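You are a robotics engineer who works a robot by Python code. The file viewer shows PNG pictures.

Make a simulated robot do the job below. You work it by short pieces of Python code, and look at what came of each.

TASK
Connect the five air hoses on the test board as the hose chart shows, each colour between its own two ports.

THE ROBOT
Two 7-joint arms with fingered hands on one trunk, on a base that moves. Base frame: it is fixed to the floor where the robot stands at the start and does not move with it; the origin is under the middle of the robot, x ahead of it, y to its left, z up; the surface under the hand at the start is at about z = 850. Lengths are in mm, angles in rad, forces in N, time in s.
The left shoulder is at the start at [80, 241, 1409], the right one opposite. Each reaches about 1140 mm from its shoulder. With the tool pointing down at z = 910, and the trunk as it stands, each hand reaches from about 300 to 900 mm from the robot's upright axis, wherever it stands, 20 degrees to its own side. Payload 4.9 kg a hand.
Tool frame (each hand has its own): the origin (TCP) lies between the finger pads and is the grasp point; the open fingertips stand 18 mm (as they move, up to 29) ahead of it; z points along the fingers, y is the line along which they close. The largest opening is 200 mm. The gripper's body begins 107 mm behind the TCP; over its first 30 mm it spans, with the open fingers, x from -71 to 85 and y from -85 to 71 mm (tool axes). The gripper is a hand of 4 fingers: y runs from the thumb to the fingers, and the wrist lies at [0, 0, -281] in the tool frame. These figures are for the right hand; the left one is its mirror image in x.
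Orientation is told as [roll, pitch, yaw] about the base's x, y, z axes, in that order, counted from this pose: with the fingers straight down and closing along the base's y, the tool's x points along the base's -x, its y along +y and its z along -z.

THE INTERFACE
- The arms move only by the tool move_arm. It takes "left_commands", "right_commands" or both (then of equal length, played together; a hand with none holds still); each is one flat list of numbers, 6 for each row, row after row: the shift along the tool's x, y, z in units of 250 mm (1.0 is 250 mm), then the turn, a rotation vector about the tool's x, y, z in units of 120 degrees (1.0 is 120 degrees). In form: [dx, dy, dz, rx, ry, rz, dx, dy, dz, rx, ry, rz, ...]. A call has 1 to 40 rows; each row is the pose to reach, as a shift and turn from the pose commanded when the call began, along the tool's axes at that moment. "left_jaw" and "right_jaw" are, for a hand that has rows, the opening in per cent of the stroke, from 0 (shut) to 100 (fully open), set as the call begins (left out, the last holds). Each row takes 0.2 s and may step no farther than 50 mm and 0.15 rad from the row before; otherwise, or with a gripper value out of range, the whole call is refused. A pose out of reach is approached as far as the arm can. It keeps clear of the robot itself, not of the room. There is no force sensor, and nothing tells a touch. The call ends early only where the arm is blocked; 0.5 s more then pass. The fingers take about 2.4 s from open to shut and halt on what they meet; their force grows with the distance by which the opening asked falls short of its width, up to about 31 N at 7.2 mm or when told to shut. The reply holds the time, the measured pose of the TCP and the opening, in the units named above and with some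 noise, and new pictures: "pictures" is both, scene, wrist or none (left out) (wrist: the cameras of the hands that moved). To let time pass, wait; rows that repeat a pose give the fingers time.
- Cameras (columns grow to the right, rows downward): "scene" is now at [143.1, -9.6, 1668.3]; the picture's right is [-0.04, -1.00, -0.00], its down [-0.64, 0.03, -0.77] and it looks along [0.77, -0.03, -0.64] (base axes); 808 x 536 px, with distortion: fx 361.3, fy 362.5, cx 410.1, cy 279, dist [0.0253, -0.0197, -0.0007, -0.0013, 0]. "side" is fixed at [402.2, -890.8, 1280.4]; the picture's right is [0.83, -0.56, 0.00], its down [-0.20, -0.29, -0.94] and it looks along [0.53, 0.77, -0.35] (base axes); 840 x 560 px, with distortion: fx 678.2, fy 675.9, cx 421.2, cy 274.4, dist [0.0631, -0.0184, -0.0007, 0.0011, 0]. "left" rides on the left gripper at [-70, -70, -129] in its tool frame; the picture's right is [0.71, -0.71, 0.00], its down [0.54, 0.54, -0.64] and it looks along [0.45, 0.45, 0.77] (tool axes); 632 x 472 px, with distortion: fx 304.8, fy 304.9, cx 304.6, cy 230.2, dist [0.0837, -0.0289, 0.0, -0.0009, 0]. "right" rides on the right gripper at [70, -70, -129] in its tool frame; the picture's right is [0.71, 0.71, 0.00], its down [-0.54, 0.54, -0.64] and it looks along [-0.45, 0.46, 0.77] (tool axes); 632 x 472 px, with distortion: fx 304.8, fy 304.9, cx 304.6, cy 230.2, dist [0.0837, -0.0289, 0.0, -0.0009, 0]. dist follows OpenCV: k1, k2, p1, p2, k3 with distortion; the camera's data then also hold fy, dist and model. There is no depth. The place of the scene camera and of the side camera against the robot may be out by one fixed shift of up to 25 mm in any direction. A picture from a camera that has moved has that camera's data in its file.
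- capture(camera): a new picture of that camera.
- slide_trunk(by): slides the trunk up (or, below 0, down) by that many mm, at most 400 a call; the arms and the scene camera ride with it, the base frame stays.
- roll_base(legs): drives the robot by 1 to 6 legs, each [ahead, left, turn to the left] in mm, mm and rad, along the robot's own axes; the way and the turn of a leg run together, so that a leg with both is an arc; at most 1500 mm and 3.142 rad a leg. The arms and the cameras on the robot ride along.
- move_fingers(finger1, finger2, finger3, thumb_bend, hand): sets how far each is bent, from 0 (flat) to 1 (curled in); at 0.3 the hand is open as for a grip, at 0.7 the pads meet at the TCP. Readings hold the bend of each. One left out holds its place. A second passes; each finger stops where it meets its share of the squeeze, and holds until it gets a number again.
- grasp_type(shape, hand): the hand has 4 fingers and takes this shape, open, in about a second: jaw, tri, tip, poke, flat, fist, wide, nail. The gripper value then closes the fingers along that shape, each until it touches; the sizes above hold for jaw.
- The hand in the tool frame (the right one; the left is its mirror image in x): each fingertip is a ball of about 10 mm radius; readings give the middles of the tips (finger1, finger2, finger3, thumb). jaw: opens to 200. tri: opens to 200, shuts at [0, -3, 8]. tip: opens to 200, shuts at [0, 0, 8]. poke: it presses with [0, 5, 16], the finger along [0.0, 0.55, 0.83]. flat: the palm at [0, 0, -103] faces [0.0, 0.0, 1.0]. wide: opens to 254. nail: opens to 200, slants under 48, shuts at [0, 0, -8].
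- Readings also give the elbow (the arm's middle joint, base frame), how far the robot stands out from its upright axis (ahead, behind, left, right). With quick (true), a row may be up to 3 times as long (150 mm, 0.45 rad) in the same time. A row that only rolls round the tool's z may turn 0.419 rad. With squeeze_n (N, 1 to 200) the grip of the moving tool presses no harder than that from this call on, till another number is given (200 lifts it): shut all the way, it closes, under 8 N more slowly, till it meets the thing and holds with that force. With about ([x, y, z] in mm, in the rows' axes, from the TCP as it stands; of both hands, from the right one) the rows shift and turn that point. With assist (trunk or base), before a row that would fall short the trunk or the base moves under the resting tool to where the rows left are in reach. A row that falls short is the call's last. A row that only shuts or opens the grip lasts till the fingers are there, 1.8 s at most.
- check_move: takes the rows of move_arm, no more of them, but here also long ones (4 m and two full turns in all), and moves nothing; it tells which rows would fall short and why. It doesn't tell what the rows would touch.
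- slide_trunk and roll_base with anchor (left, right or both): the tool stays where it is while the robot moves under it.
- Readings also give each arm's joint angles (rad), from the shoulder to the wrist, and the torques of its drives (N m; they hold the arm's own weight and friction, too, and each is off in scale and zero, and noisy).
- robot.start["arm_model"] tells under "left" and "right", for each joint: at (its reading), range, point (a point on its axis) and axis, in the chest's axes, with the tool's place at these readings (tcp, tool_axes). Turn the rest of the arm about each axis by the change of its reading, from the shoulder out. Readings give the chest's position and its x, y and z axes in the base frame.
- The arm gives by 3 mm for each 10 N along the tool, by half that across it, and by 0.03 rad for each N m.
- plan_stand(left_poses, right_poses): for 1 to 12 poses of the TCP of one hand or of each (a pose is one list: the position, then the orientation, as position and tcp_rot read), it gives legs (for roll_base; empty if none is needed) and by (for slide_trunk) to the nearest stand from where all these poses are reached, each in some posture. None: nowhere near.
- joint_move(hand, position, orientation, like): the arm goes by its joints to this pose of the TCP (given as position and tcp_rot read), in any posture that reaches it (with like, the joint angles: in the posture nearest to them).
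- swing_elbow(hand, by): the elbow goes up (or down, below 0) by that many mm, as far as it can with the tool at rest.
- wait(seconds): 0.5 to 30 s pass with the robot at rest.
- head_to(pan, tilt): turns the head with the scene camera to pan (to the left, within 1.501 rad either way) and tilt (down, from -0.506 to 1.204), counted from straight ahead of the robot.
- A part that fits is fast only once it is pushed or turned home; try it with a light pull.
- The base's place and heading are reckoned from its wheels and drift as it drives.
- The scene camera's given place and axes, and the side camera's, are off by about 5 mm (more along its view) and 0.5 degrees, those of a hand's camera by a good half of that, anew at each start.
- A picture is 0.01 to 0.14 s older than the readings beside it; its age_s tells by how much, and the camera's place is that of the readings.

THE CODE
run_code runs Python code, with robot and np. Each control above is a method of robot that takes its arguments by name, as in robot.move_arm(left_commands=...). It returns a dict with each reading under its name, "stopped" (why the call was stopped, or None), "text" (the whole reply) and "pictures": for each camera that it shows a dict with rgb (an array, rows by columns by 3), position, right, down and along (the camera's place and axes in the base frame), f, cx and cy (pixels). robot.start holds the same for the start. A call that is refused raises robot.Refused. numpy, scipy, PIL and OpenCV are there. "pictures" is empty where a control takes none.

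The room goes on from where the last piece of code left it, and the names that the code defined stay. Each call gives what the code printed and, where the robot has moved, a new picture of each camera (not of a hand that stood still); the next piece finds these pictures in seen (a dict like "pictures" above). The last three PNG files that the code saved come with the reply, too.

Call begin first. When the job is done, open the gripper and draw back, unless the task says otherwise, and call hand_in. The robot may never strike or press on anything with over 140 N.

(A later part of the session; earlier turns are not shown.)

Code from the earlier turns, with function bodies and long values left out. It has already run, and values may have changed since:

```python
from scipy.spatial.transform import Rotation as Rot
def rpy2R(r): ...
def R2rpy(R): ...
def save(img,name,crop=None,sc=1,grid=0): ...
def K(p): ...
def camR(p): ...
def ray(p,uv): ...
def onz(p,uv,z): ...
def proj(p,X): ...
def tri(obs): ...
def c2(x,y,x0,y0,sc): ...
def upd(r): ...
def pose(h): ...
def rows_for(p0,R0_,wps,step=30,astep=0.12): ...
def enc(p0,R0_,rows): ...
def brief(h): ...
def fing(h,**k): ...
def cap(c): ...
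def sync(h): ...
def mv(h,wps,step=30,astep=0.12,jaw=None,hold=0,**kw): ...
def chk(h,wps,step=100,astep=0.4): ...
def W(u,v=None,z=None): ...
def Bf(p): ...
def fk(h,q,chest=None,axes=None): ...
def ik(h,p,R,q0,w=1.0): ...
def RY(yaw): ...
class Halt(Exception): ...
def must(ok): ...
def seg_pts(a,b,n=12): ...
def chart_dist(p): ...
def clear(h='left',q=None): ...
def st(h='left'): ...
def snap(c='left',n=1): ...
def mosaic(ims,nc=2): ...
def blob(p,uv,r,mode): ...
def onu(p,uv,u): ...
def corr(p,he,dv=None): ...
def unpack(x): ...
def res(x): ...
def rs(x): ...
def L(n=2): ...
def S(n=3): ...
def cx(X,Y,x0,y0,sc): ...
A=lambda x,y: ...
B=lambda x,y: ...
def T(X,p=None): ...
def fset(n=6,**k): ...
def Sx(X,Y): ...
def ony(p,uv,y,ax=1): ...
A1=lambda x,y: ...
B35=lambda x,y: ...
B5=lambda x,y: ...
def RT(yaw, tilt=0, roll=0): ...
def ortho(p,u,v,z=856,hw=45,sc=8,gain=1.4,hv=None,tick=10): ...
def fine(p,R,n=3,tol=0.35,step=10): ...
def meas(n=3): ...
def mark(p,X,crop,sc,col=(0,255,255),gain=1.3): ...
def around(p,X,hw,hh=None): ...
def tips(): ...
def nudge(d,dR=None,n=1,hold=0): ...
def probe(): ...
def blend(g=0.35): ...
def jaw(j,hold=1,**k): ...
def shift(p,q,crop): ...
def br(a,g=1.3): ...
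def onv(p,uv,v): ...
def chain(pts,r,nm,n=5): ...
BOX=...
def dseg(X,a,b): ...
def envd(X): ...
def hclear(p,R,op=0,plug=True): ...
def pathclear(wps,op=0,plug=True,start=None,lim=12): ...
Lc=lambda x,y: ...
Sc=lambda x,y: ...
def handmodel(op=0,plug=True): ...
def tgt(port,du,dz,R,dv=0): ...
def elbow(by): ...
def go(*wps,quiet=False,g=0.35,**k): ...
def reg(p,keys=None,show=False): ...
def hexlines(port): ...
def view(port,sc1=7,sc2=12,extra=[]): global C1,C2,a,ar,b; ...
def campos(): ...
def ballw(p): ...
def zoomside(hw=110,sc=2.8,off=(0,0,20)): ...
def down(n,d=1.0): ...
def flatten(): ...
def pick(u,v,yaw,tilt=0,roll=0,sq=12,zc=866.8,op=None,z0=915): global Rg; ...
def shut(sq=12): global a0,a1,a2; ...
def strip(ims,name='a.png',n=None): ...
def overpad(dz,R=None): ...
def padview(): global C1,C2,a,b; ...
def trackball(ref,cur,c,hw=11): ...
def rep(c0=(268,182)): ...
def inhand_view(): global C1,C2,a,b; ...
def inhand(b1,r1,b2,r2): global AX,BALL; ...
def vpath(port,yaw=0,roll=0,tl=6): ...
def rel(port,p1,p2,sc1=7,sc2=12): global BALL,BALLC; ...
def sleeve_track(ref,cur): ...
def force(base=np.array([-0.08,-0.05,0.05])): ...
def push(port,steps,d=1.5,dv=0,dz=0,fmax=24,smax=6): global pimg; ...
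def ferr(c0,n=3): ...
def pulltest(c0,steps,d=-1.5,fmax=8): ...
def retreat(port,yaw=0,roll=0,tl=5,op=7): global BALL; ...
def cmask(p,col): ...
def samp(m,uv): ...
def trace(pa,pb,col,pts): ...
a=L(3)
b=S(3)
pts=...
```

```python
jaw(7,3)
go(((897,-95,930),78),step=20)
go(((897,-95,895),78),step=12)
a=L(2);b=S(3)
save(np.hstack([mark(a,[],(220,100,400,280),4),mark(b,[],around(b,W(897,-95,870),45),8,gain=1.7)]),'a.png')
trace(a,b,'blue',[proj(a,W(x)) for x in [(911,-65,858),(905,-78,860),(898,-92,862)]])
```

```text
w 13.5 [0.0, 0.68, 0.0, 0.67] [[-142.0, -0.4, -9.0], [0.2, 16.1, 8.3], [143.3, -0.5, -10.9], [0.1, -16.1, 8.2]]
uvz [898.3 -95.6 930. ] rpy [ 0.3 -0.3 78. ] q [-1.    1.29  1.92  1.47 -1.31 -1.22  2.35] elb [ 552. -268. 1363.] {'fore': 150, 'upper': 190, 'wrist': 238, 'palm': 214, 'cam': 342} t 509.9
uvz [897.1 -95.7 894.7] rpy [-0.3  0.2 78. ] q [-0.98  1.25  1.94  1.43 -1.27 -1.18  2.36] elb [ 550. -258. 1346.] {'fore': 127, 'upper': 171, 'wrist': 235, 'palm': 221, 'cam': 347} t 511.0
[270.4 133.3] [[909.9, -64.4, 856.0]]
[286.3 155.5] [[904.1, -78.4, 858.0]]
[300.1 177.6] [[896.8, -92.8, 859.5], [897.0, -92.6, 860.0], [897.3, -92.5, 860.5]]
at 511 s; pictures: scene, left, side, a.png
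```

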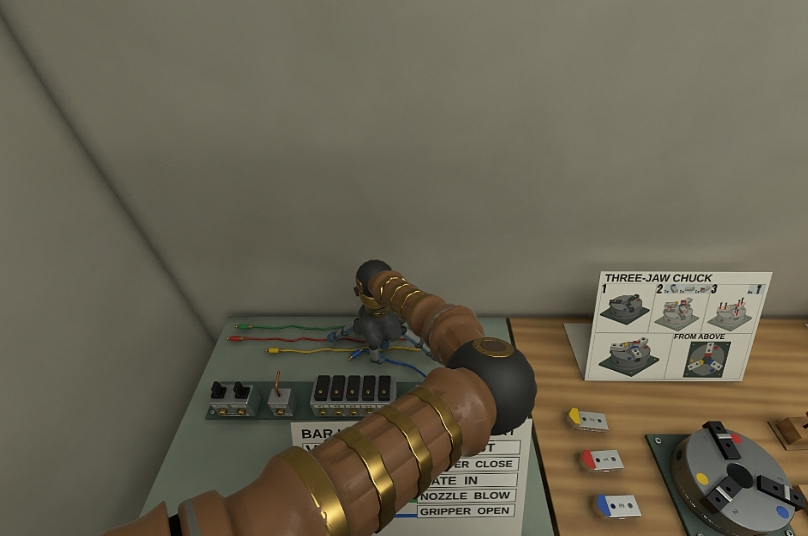

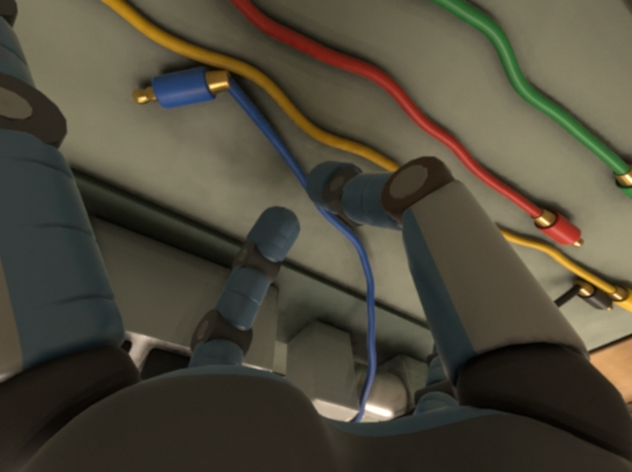

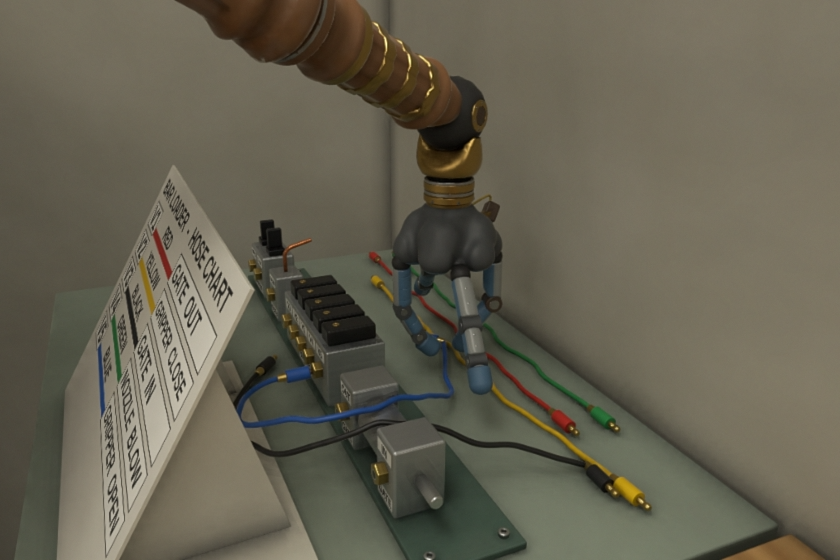

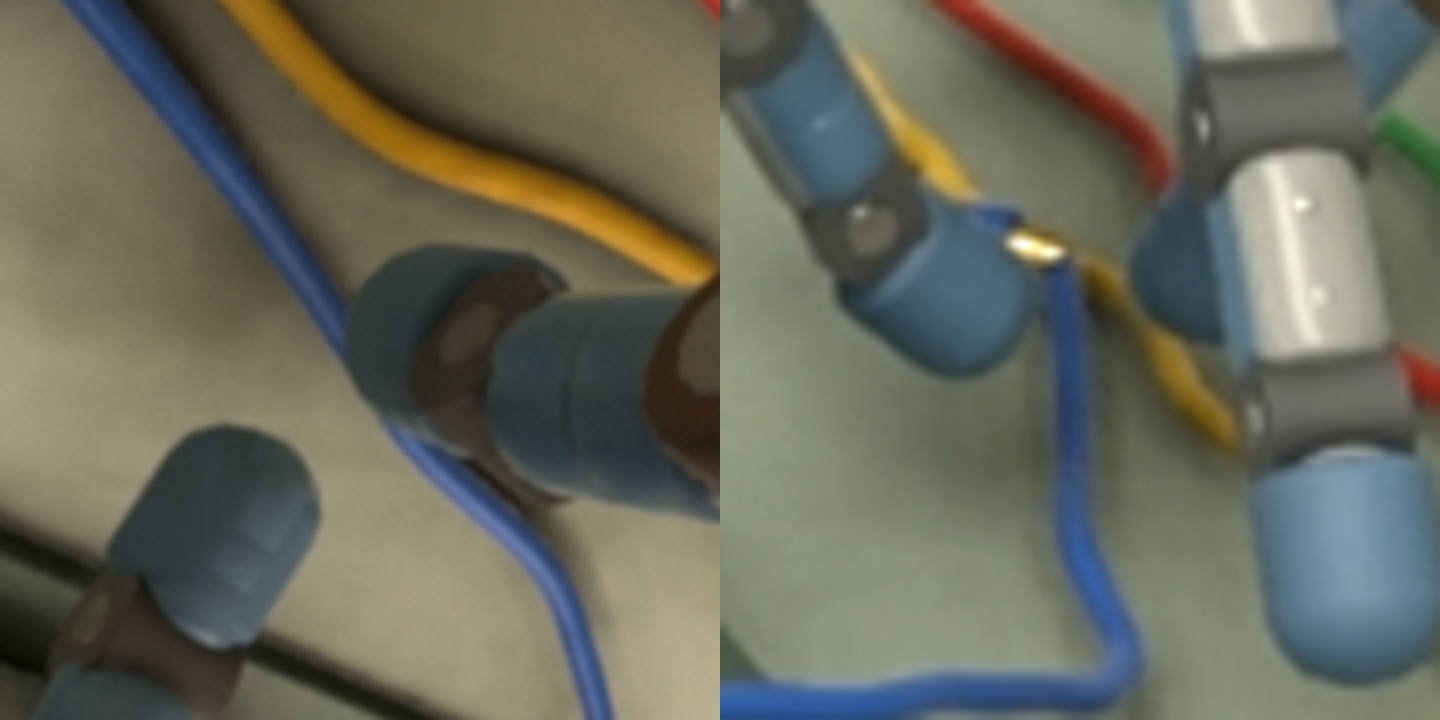

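```python
go(((896,-95,878),78),((896,-95,870.5),78),step=8)
jaw(0,6,squeeze_n=5); a0=L(1)
nudge((-16,-5,0),n=3,hold=1); a1=L(1)
nudge((-17,-5,0),n=3,hold=1); a2=L(1)
jaw(7,5); a3=L(1)
nudge((0,0,40),n=3,hold=1); st(); a=L(2)
save(mosaic([x['rgb'] for x in (a0,a1,a2,a3)]),'b.png')
save(ortho(a,890,-30,857,hw=60,hv=70,sc=6),'a.png')
```

```text
uvz [895.3 -95.1 871.1] rpy [-0.1  0.1 78. ] q [-0.97  1.22  1.96  1.38 -1.26 -1.14  2.38] elb [ 556. -250. 1339.] {'fore': 112, 'upper': 159, 'wrist': 235, 'palm': 230, 'cam': 354} t 512.7
w 0.0 [0.14, 0.7, 0.21, 0.7] [[-132.6, 0.7, -2.0], [0.7, 7.3, 9.3], [122.8, 0.0, 3.2], [-1.0, -7.1, 8.1]]
w 14.9 [0.0, 0.67, 0.0, 0.67] [[-146.4, -0.9, -13.0], [0.2, 16.5, 8.5], [145.8, 0.7, -13.2], [-0.3, -17.3, 8.1]]
uvz [ 862.2 -105.   911.3] rpy [ 0.1  0.1 78. ] q [-1.07  1.28  1.97  1.55 -1.26 -1.19  2.32] elb [ 523. -285. 1360.] {'fore': 125, 'upper': 191, 'wrist': 201, 'palm': 184, 'cam': 310} t 520.3
at 520 s; pictures: scene, left, side, b.png, a.png
```

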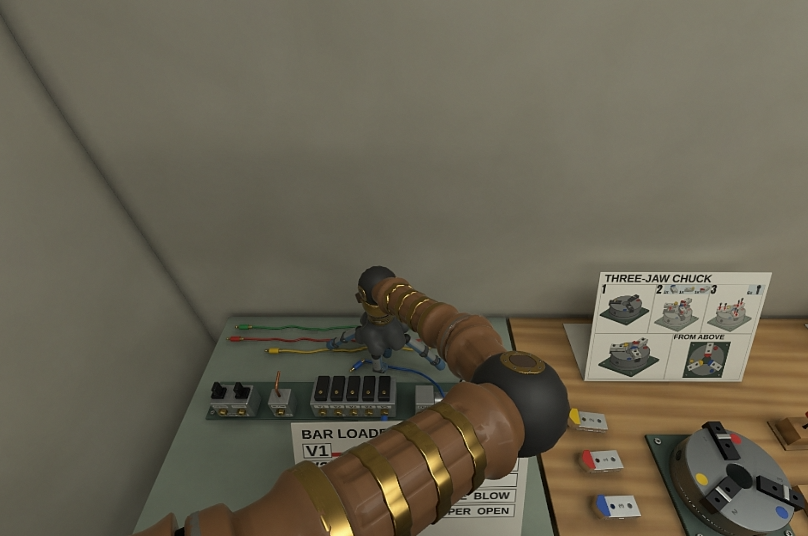

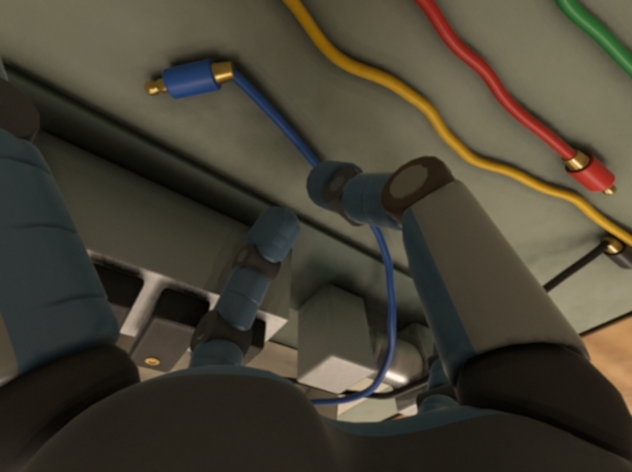

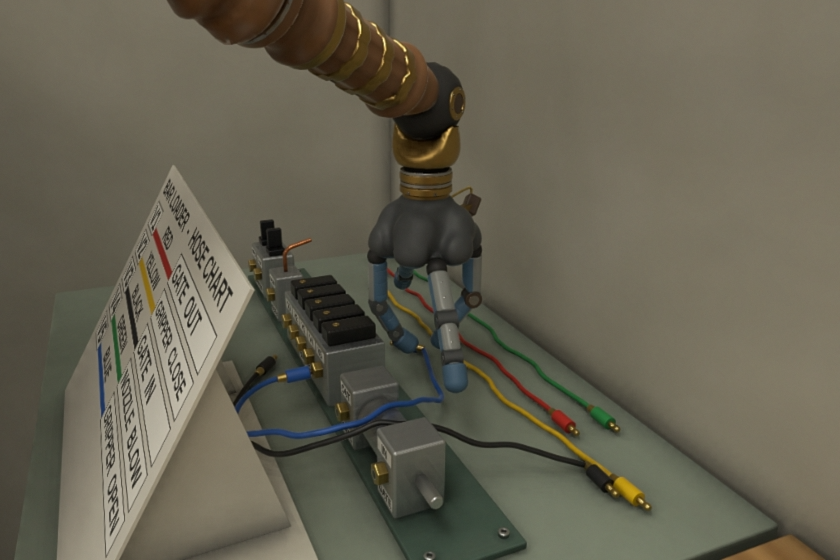

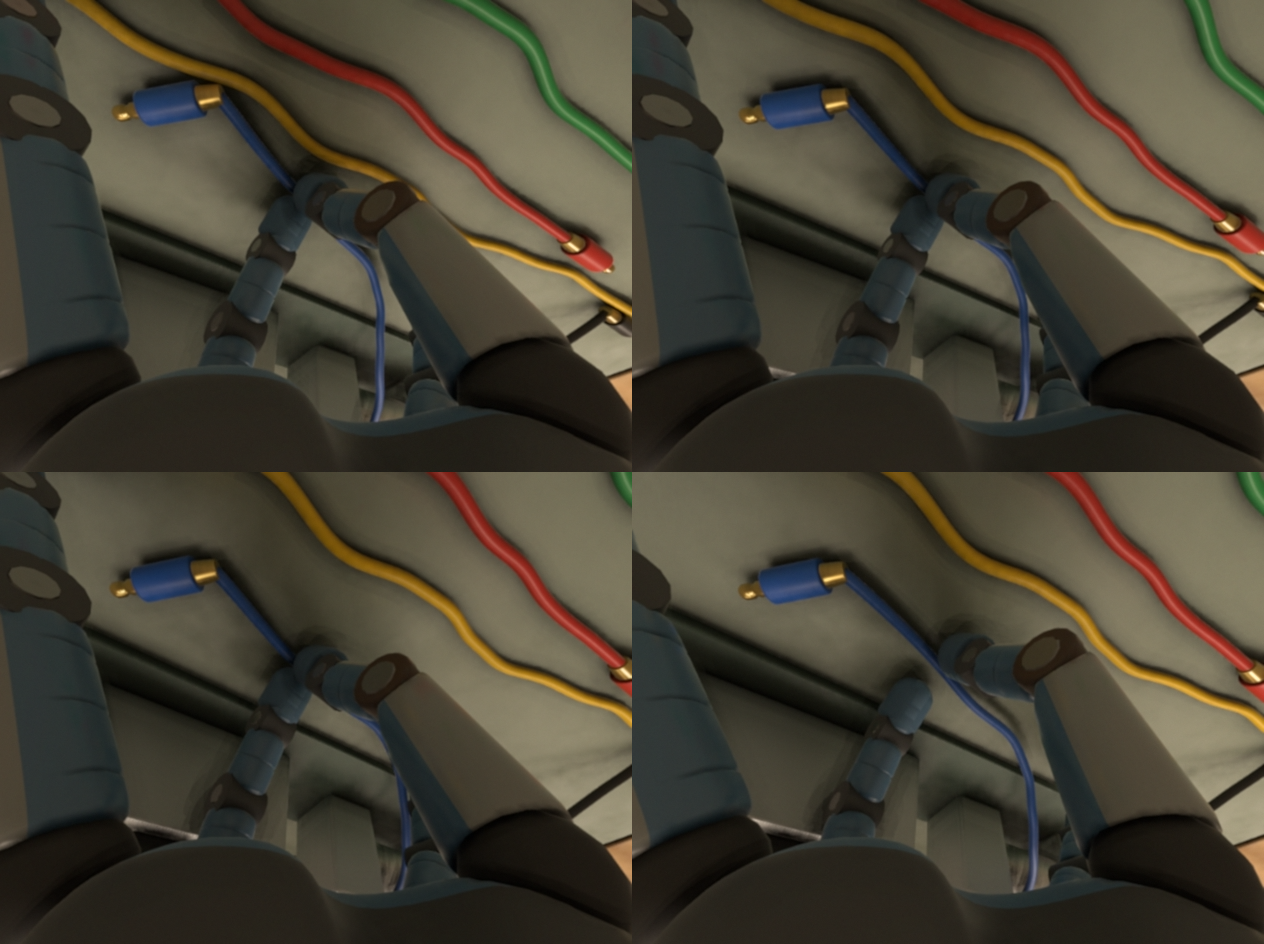

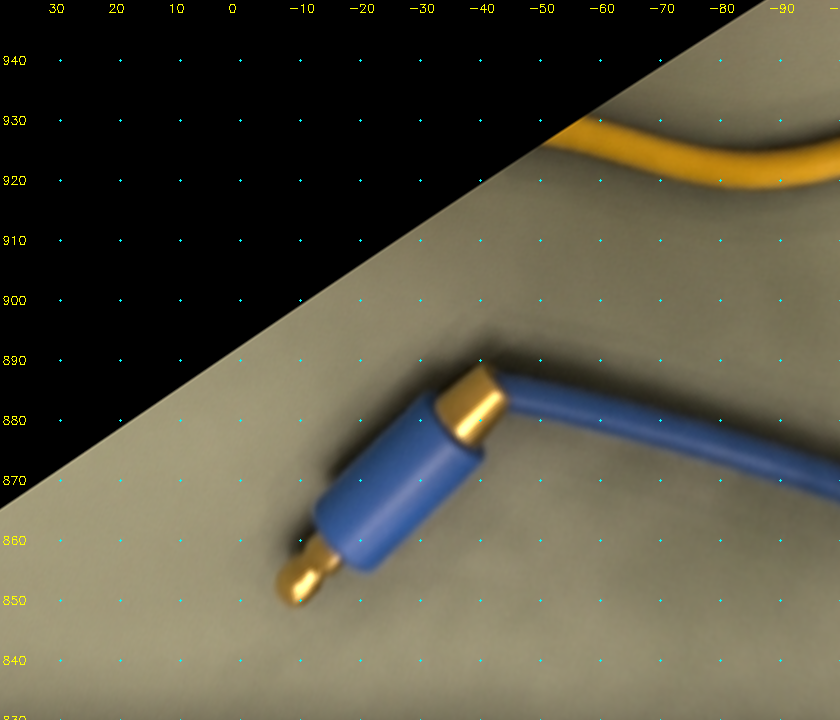

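```python
go(((870,-150,960),78),step=20)
upd(robot.grasp_type(shape='nail',hand='left'));upd(robot.wait(seconds=1.5))
ims=[]
for j in (12,7,0):
    jaw(j,10 if j==12 else 6); a=L(2); b=S(3); tp=tips()
    ims.append(np.vstack([mark(b,[tp[1],tp[3]],around(b,pose('left')[0]+[0,0,15],50),4,gain=1.5),mark(a,[tp[1],tp[3]],(220,140,380,300),2.5)]))
save(np.hstack(ims),'a.png')
```

```text
uvz [ 868.9 -150.4  960.8] rpy [ 0.1 -0.1 78. ] q [-1.12  1.34  1.91  1.56 -1.32 -1.23  2.41] elb [ 510. -303. 1389.] {'fore': 159, 'upper': 223, 'wrist': 209, 'palm': 181, 'cam': 310} t 521.6
w 24.4 [0.0, 0.71, 0.0, 0.6] [[-146.4, -0.9, -13.0], [-0.1, 21.8, -7.9], [146.2, 1.0, -13.3], [0.4, -22.6, -7.6]]
w 14.4 [0.0, 0.73, 0.0, 0.62] [[-146.2, -0.2, -13.9], [-0.7, 16.5, -7.5], [146.2, 1.0, -13.3], [-0.7, -17.1, -7.9]]
w 0.1 [0.21, 0.75, 0.22, 0.65] [[-122.3, 0.2, 3.0], [-0.2, 8.2, -7.6], [121.4, -0.4, 3.0], [-0.4, -7.8, -8.9]]
at 533 s; pictures: scene, left, side, a.png
```

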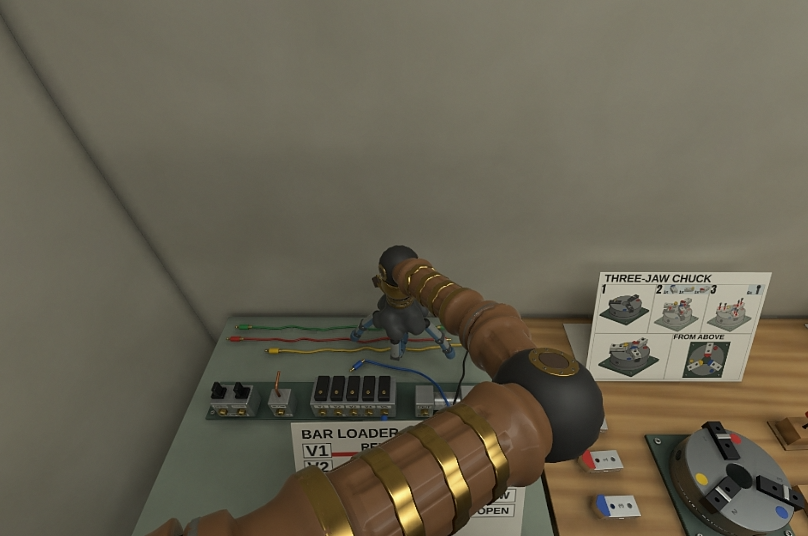

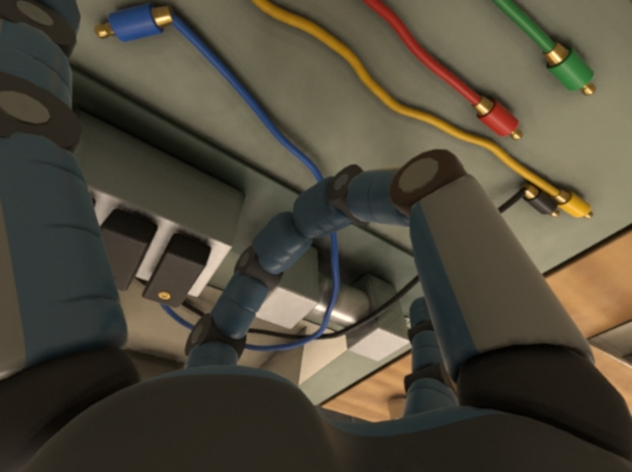

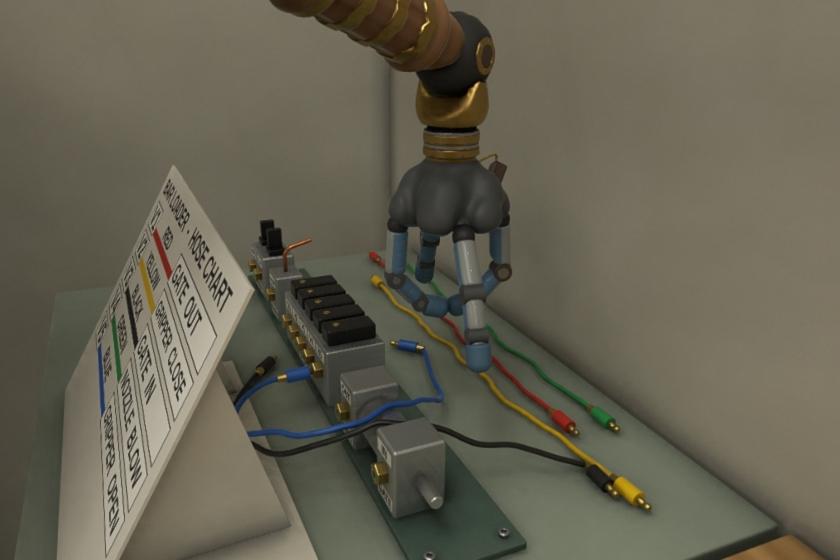

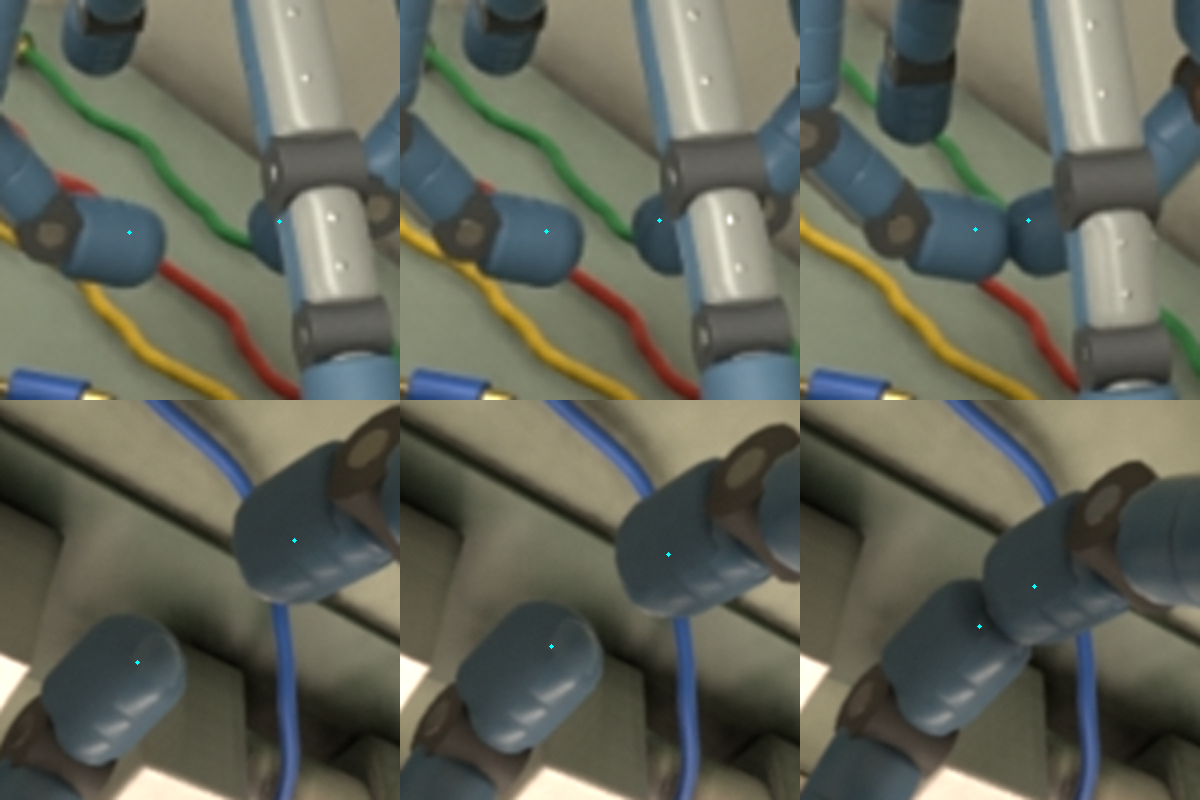

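```python
upd(robot.grasp_type(shape='tip',hand='left'));upd(robot.wait(seconds=1.5)); jaw(12,12)
def RT(yaw,tilt=0,roll=0):
    # roll about the (level) plug axis first, then tilt about the pinch line
    return RY(yaw)@Rot.from_rotvec([np.radians(roll),0,0]).as_matrix()@Rot.from_rotvec([0,-np.radians(tilt),0]).as_matrix()
print(BOX)
for port,roll in (('V4',10),('V2',10),('BLOW',15),('OPEN',0),('OUT',0),('IN',-4)):
  for tl in (0,2.5,5,8):
    t=np.radians(tl); BALL=np.array([-28*np.cos(t),0,8.3-28*np.sin(t)])
    o={}
    for du in (-6,7):
        p,R=tgt(port,du,0,RT(0,tl,roll))
        for k,d in hclear(W(p),R).items():
            if not k.startswith(('nip','plug')): o[k]=min(o.get(k,99),d)
    print(port,tl,{k:round(float(d),1) for k,d in sorted(o.items(),key=lambda t:t[1]) if d<10})
BALL=np.array([-28.,0,8.5])
a=L(3); save(ortho(a,830,-130,858,hw=70,hv=130,sc=4.5),'a.png')
```

```text
w 23.7 [0.0, 0.65, 0.0, 0.65] [[-142.7, 0.3, -10.4], [0.2, 21.4, 8.2], [145.7, 0.3, -13.0], [0.1, -21.2, 9.0]]
{'valve': (729, 797, -135, 62, 926.5), 'sol': (735.5, 792, -123, 49, 949), 'cylIN': (728, 776, -337, -296, 926), 'cylOUT': (728, 776, -228, -186, 926), 'cyl': (732, 772, -385, -228, 915), 'noz': (729, 768, 115, 160, 928), 'grip': (730, 776, 207, 297, 930), 'jaws': (738, 768, 215, 290, 942), 'jawtop': (744, 762, 219, 285, 969), 'plate': (727, 823, -408, 330, 858)}
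V4 0 {'f3-ribL': -6.9, 'f1-sol': -3.9, 'f1-valve': 5.8}
V4 2.5 {'f3-ribL': -7.3, 'f1-sol': -3.9, 'f1-valve': 6.0}
V4 5 {'f3-ribL': -6.2, 'f1-sol': -4.5, 'f1-valve': 6.3, 'wrist-chart': 6.8, 'palm-ribL': 9.0}
V4 8 {'f3-ribL': -7.1, 'wrist-chart': -5.9, 'f1-sol': -4.3, 'palm-ribL': 1.1, 'f1-valve': 7.0}
V2 0 {'f1-sol': -3.6, 'f1-valve': 6.2}
V2 2.5 {'f1-sol': -3.6, 'f1-valve': 6.3}
V2 5 {'f1-sol': -4.2, 'f1-valve': 6.7, 'wrist-chart': 7.3}
V2 8 {'wrist-chart': -5.3, 'f1-sol': -3.9, 'f1-valve': 7.3}
BLOW 0 {'f1-tube': 4.6}
BLOW 2.5 {'f1-tube': 4.7}
BLOW 5 {'f1-tube': 4.4}
BLOW 8 {'f1-tube': 4.4}
OPEN 0 {'f1-jawtop': 6.9}
OPEN 2.5 {'f1-jawtop': 5.3}
OPEN 5 {'f1-jawtop': 4.5}
OPEN 8 {'f1-jawtop': 3.1}
OUT 0 {}
OUT 2.5 {}
OUT 5 {'wrist-chart': 6.5}
OUT 8 {'wrist-chart': -5.4}
IN 0 {'f3-ribR': 4.2}
IN 2.5 {'f3-ribR': 3.6}
IN 5 {'f3-ribR': 3.0, 'wrist-chart': 5.7}
IN 8 {'wrist-chart': -6.2, 'f3-ribR': 2.3, 'palm-ribR': 8.5}
at 541 s; pictures: scene, left, side, a.png
```

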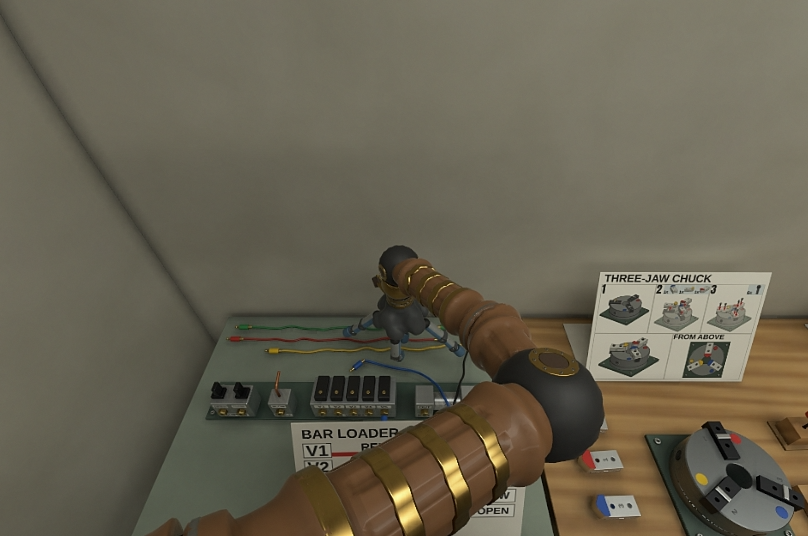

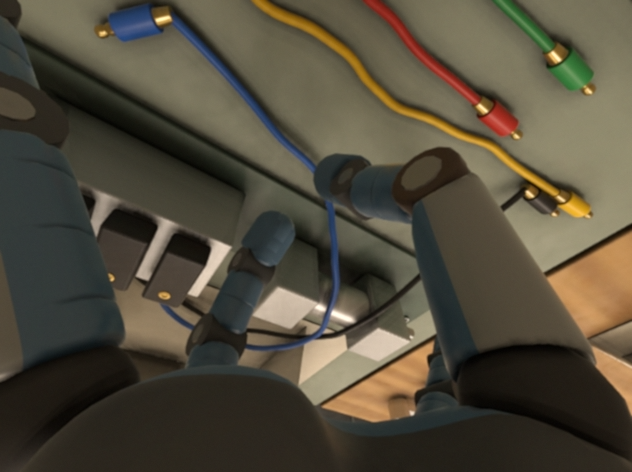

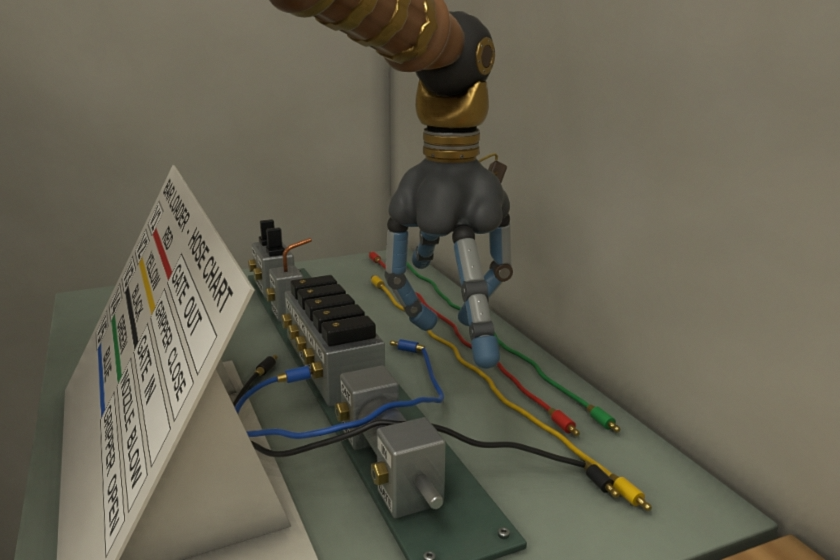

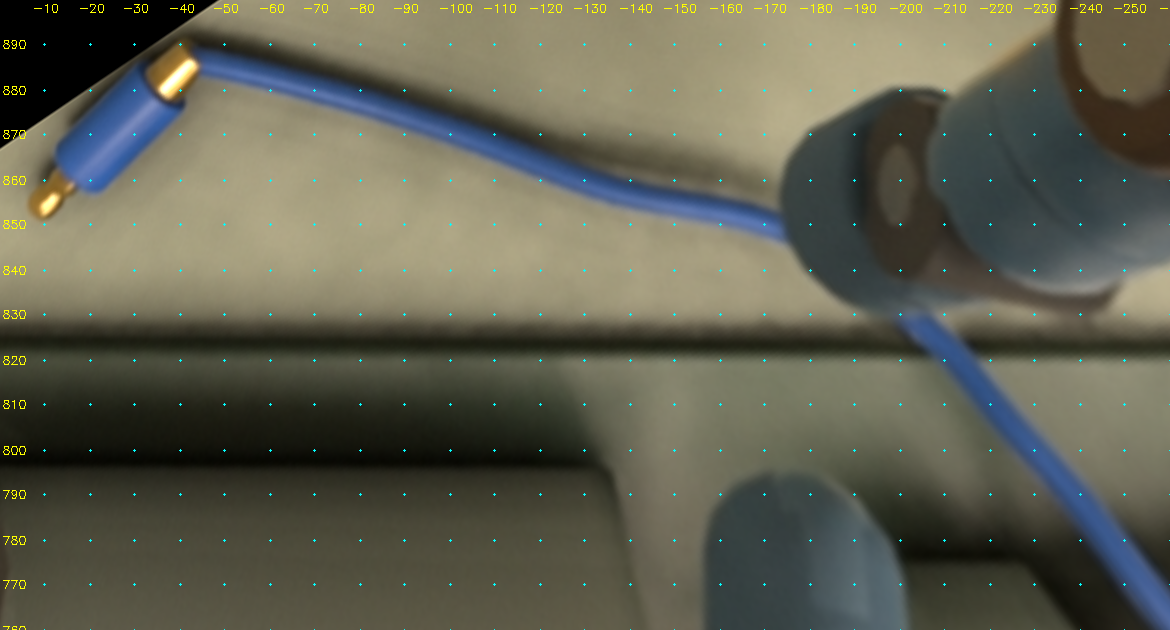

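```python
jaw(13,3)
go(((872,-27,960),90),step=25)
elbow(60)
R=RT(110,0,-3); print(pathclear([((870.5,-26.3,915),R),((870.5,-26.3,869),R)],op=9,plug=False))
chk('left',[(W(870.5,-26.3,915),R),(W(870.5,-26.3,869),R)])
```

```text
w 26.2 [0.0, 0.65, 0.0, 0.65] [[-142.7, 0.3, -10.4], [0.3, 22.2, 7.8], [145.7, 0.3, -13.0], [-0.4, -23.4, 8.0]]
uvz [872.5 -27.9 959.7] rpy [ 0.2  0.1 89.9] q [-0.97  1.33  1.92  1.65 -1.28 -1.25  2.37] elb [ 563. -266. 1384.] {'fore': 165, 'upper': 201, 'wrist': 211, 'palm': 183, 'cam': 300} t 543.3
uvz [872.9 -27.3 959.2] rpy [ 0.1  0.1 89.6] q [-0.91  1.46  2.06  1.65 -1.4  -1.1   2.33] elb [ 587. -259. 1431.] {'fore': 193, 'upper': 250, 'wrist': 212, 'palm': 184, 'cam': 301} t 544.2
[870.5 -26.3 915. ] {}
[870.5 -26.3 869. ] {'pinch-valve': 4.9, 'pinch-sol': 9.9, 'f1-plate': 10.0}
4.947186548988043
every row is in reach
left fingertips at the last pose, as now bent (base frame): [[828.0, -34.0, 880.0], [831.0, -179.0, 863.0], [880.0, -319.0, 882.0], [875.0, -171.0, 860.0]]
at 544 s; pictures: scene, left, side
```

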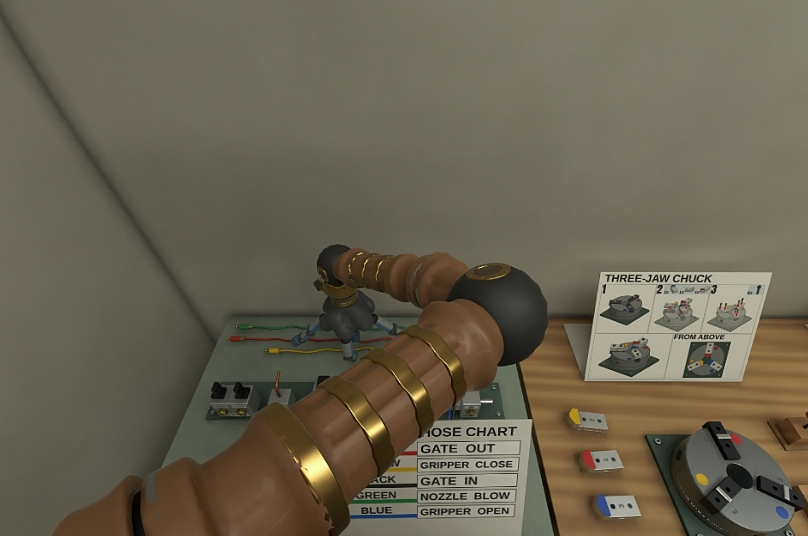

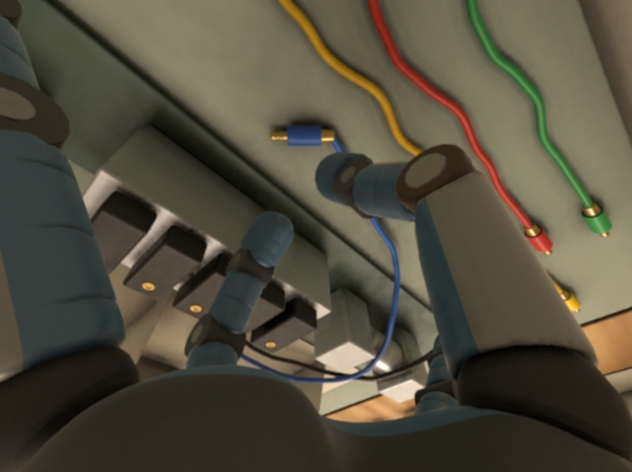

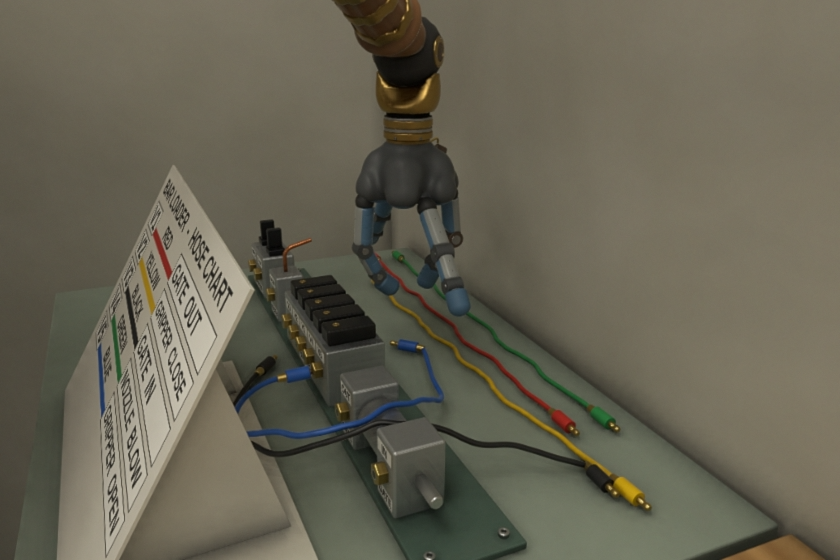

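```python
R=RT(113,0,-2)
go(((870.8,-26.3,925),R),((870.8,-26.3,890),R),step=15)
a=L(2); save(ortho(a,870,-27,857,hw=40,hv=40),'a.png')
go(((870.8,-26.3,878),R),((870.8,-26.3,870),R),step=8)
a0=L(1); jaw(0,6,squeeze_n=6); a1=L(1)
go(((882,-32,870),RT(68,0,0)),step=5,astep=0.08); a2=L(1)
jaw(12,6); a3=L(1); nudge((0,0,50),n=4,hold=1); a=L(2)
strip([a0,a1,a2,a3],'b.png',4); save(ortho(a,880,-35,857,hw=45,hv=55),'c.png')
```

```text
uvz [870.8 -25.4 890.1] rpy [  2.1  -0.3 113.4] q [-0.85  1.39  2.13  1.52 -1.4  -1.04  2.78] elb [ 602. -231. 1401.] {'fore': 157, 'upper': 214, 'wrist': 217, 'palm': 203, 'cam': 287} t 546.5
uvz [871.2 -25.3 870.9] rpy [  1.8  -0.1 112.9] q [-0.84  1.35  2.14  1.48 -1.38 -1.02  2.78] elb [ 602. -230. 1384.] {'fore': 144, 'upper': 200, 'wrist': 218, 'palm': 211, 'cam': 294} t 547.9
w 9.7 [0.19, 0.68, 0.22, 0.68] [[-125.6, 0.2, 1.9], [-0.9, 13.6, 7.6], [120.9, -0.7, 4.3], [-0.1, -14.5, 8.6]]
uvz [883.3 -30.5 870.9] rpy [-0.2 -0.1 67.9] q [-0.87  1.31  2.09  1.47 -1.32 -1.04  2.02] elb [ 592. -236. 1367.] {'fore': 133, 'upper': 185, 'wrist': 220, 'palm': 217, 'cam': 348} t 552.2
w 24.2 [0.0, 0.65, 0.0, 0.65] [[-147.0, 0.1, -13.5], [0.4, 21.6, 8.0], [143.3, 0.4, -10.3], [-1.0, -21.1, 7.9]]
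at 555 s; pictures: scene, left, side, a.png, b.png, c.png
```

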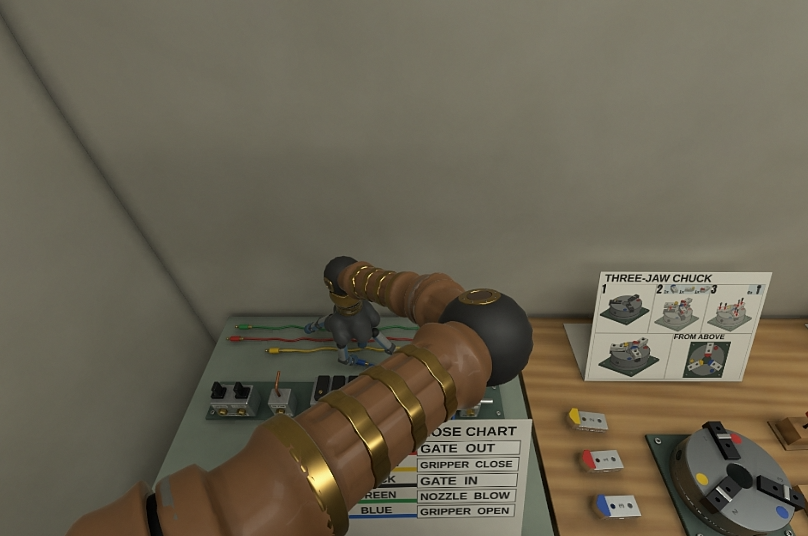

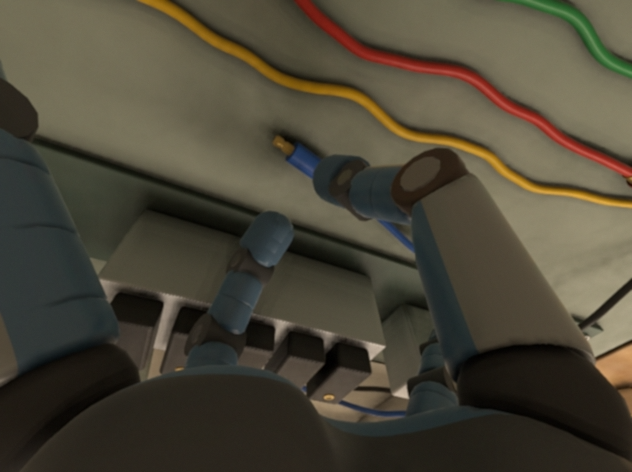

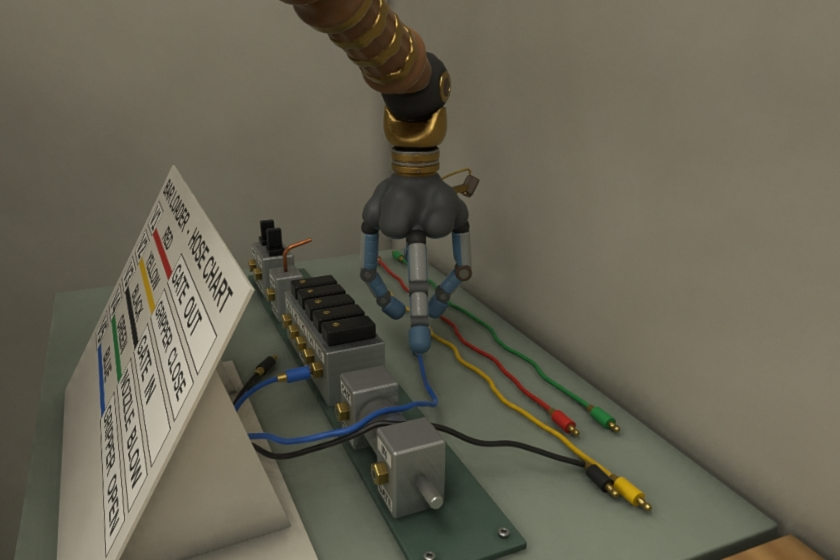

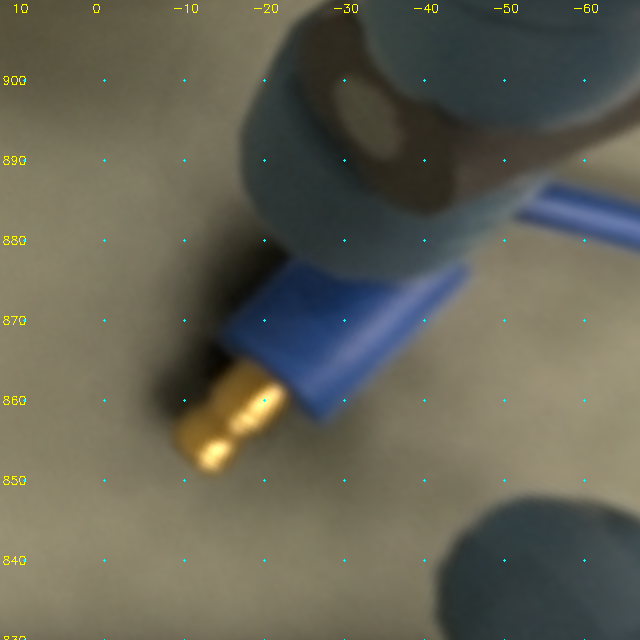

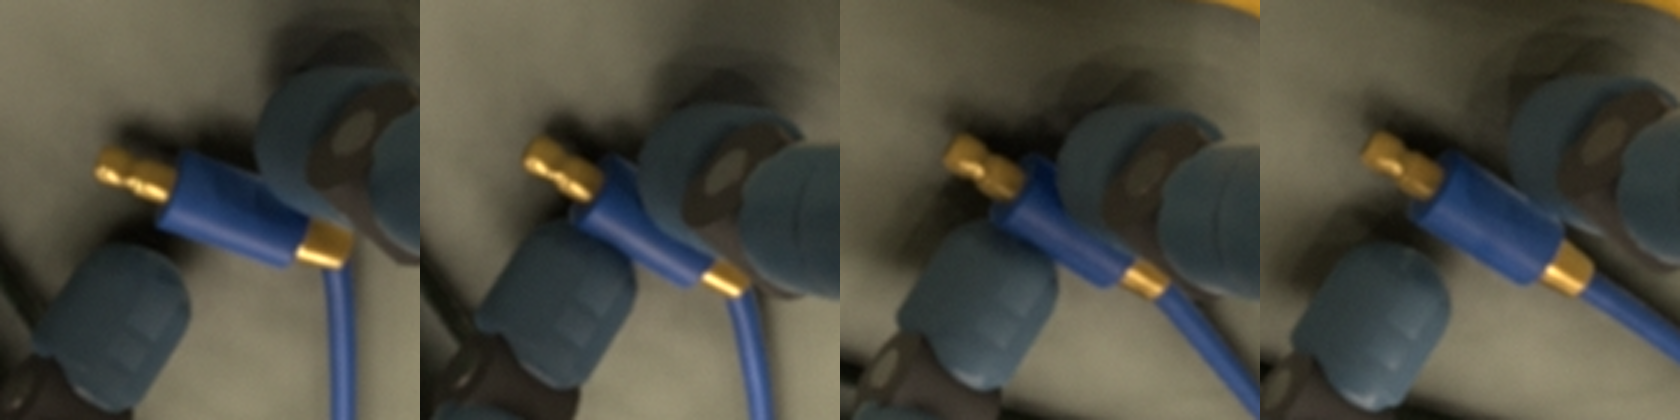

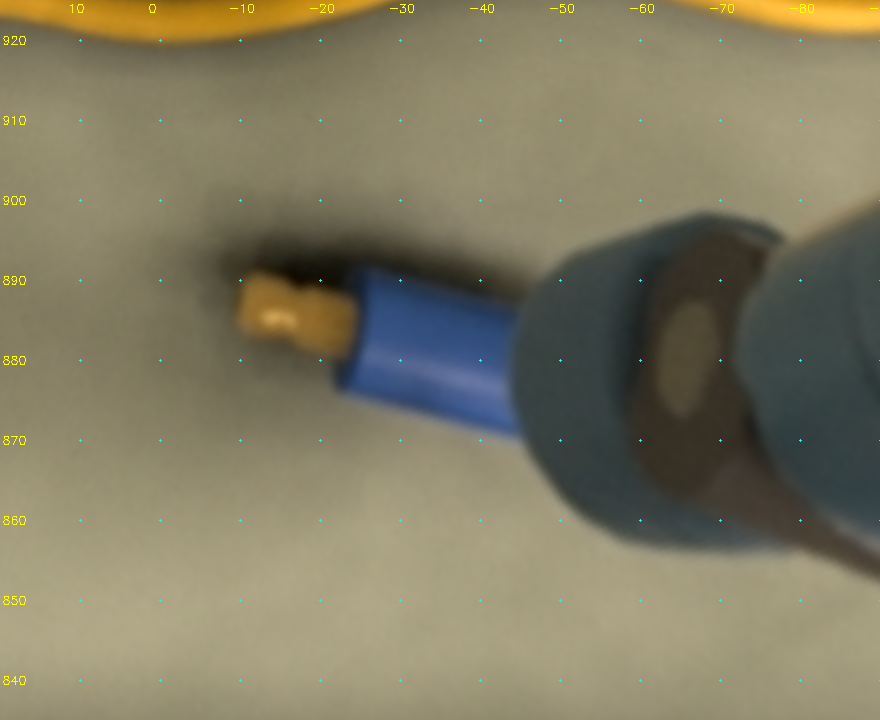

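```python
go(((876,-62,985),76),step=20)
a=L(3); save(ortho(a,880,-37,857,hw=35,hv=45,sc=10),'a.png')
```

```text
uvz [875.5 -63.6 985.2] rpy [-0.3  0.3 75.8] q [-0.98  1.48  2.01  1.66 -1.41 -1.14  2.15] elb [ 567. -279. 1442.] {'fore': 206, 'upper': 263, 'wrist': 215, 'palm': 184, 'cam': 315} t 556.3
at 556 s; pictures: scene, left, side, a.png
```

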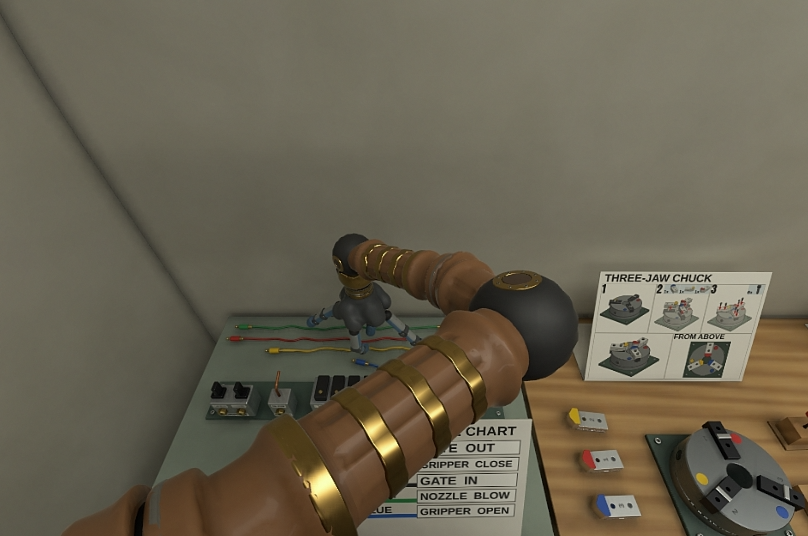

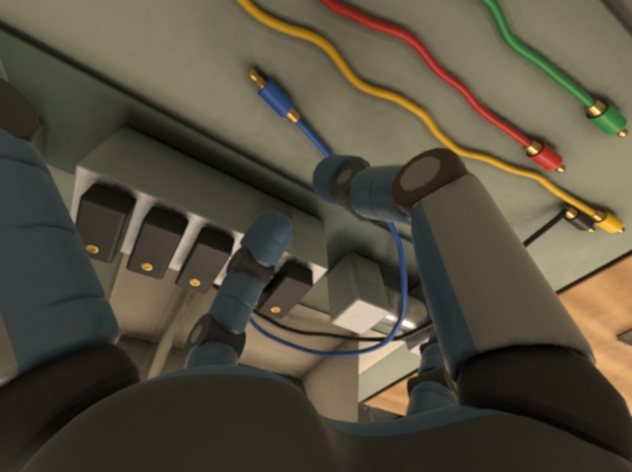

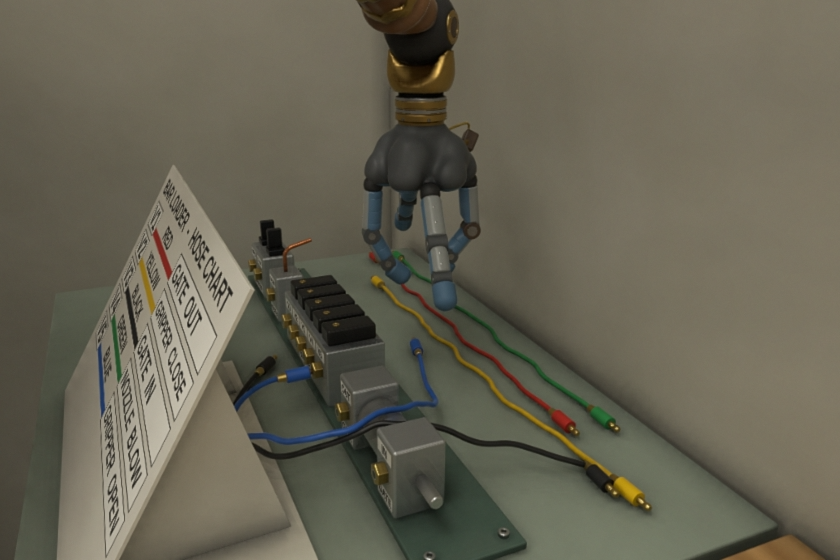

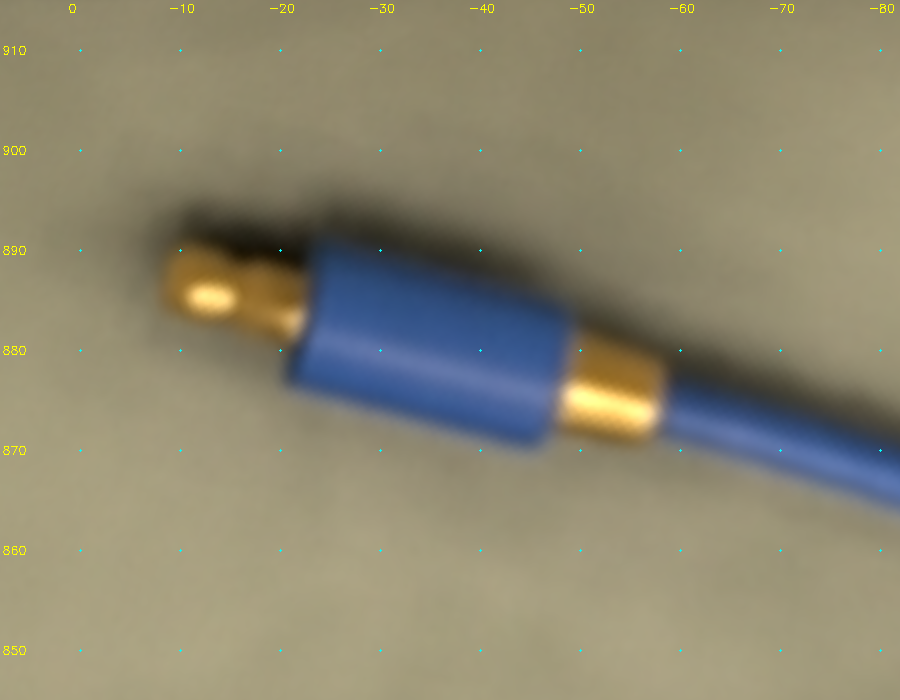

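```python
pick(880.4,-35.1,75); shut()
EDGE=822.0
def edgepose(v,yaw,h,zt=12.8,ins=3.5,rl=13.6):
    # plug axis h mm above its resting height on the plate edge
    R=RT(yaw,0,-rl if yaw>0 else rl)
    return (np.array([EDGE-ins,v,865+h])-Bf(R[:,2]*zt),R)
pth=[((875,-100,897),RT(85,0,-6)),((865,-161,895),RT(90,0,-13.6)),edgepose(-161,90,14),edgepose(-161,90,4),edgepose(-161,90,-4.5)]
print(pathclear(pth,plug=False))
```

```text
uvz [881.6 -35.3 869.9] rpy [-0.1 -0.2 74.8] q [-0.88  1.31  2.09  1.46 -1.33 -1.04  2.15] elb [ 586. -237. 1368.] {'fore': 132, 'upper': 184, 'wrist': 220, 'palm': 218, 'cam': 344} t 561.5
[[-147.0, 0.1, -13.5], [0.4, 21.6, 8.0], [143.3, 0.4, -10.3], [-1.0, -21.1, 7.9]]
w 8.1 [0.22, 0.68, 0.19, 0.69] [[-122.1, 0.2, 3.3], [-0.1, 14.4, 8.9], [125.8, 0.0, 0.9], [0.2, -12.9, 8.2]]
[[-116.0, -0.4, 5.7], [-0.9, 13.6, 8.5], [115.9, 0.1, 6.0], [0.2, -12.9, 8.2]] [0.26, 0.68, 0.26, 0.69]
[ 875 -100  897] {}
[ 865 -161  895] {}
[ 821.5 -161.   891.4] {}
[ 821.5 -161.   881.4] {'pinch-plate': 7.0}
[ 821.5 -161.   872.9] {'pinch-plate': 1.4}
1.429363386791806
at 566 s; pictures: scene, left, side, a.png
```

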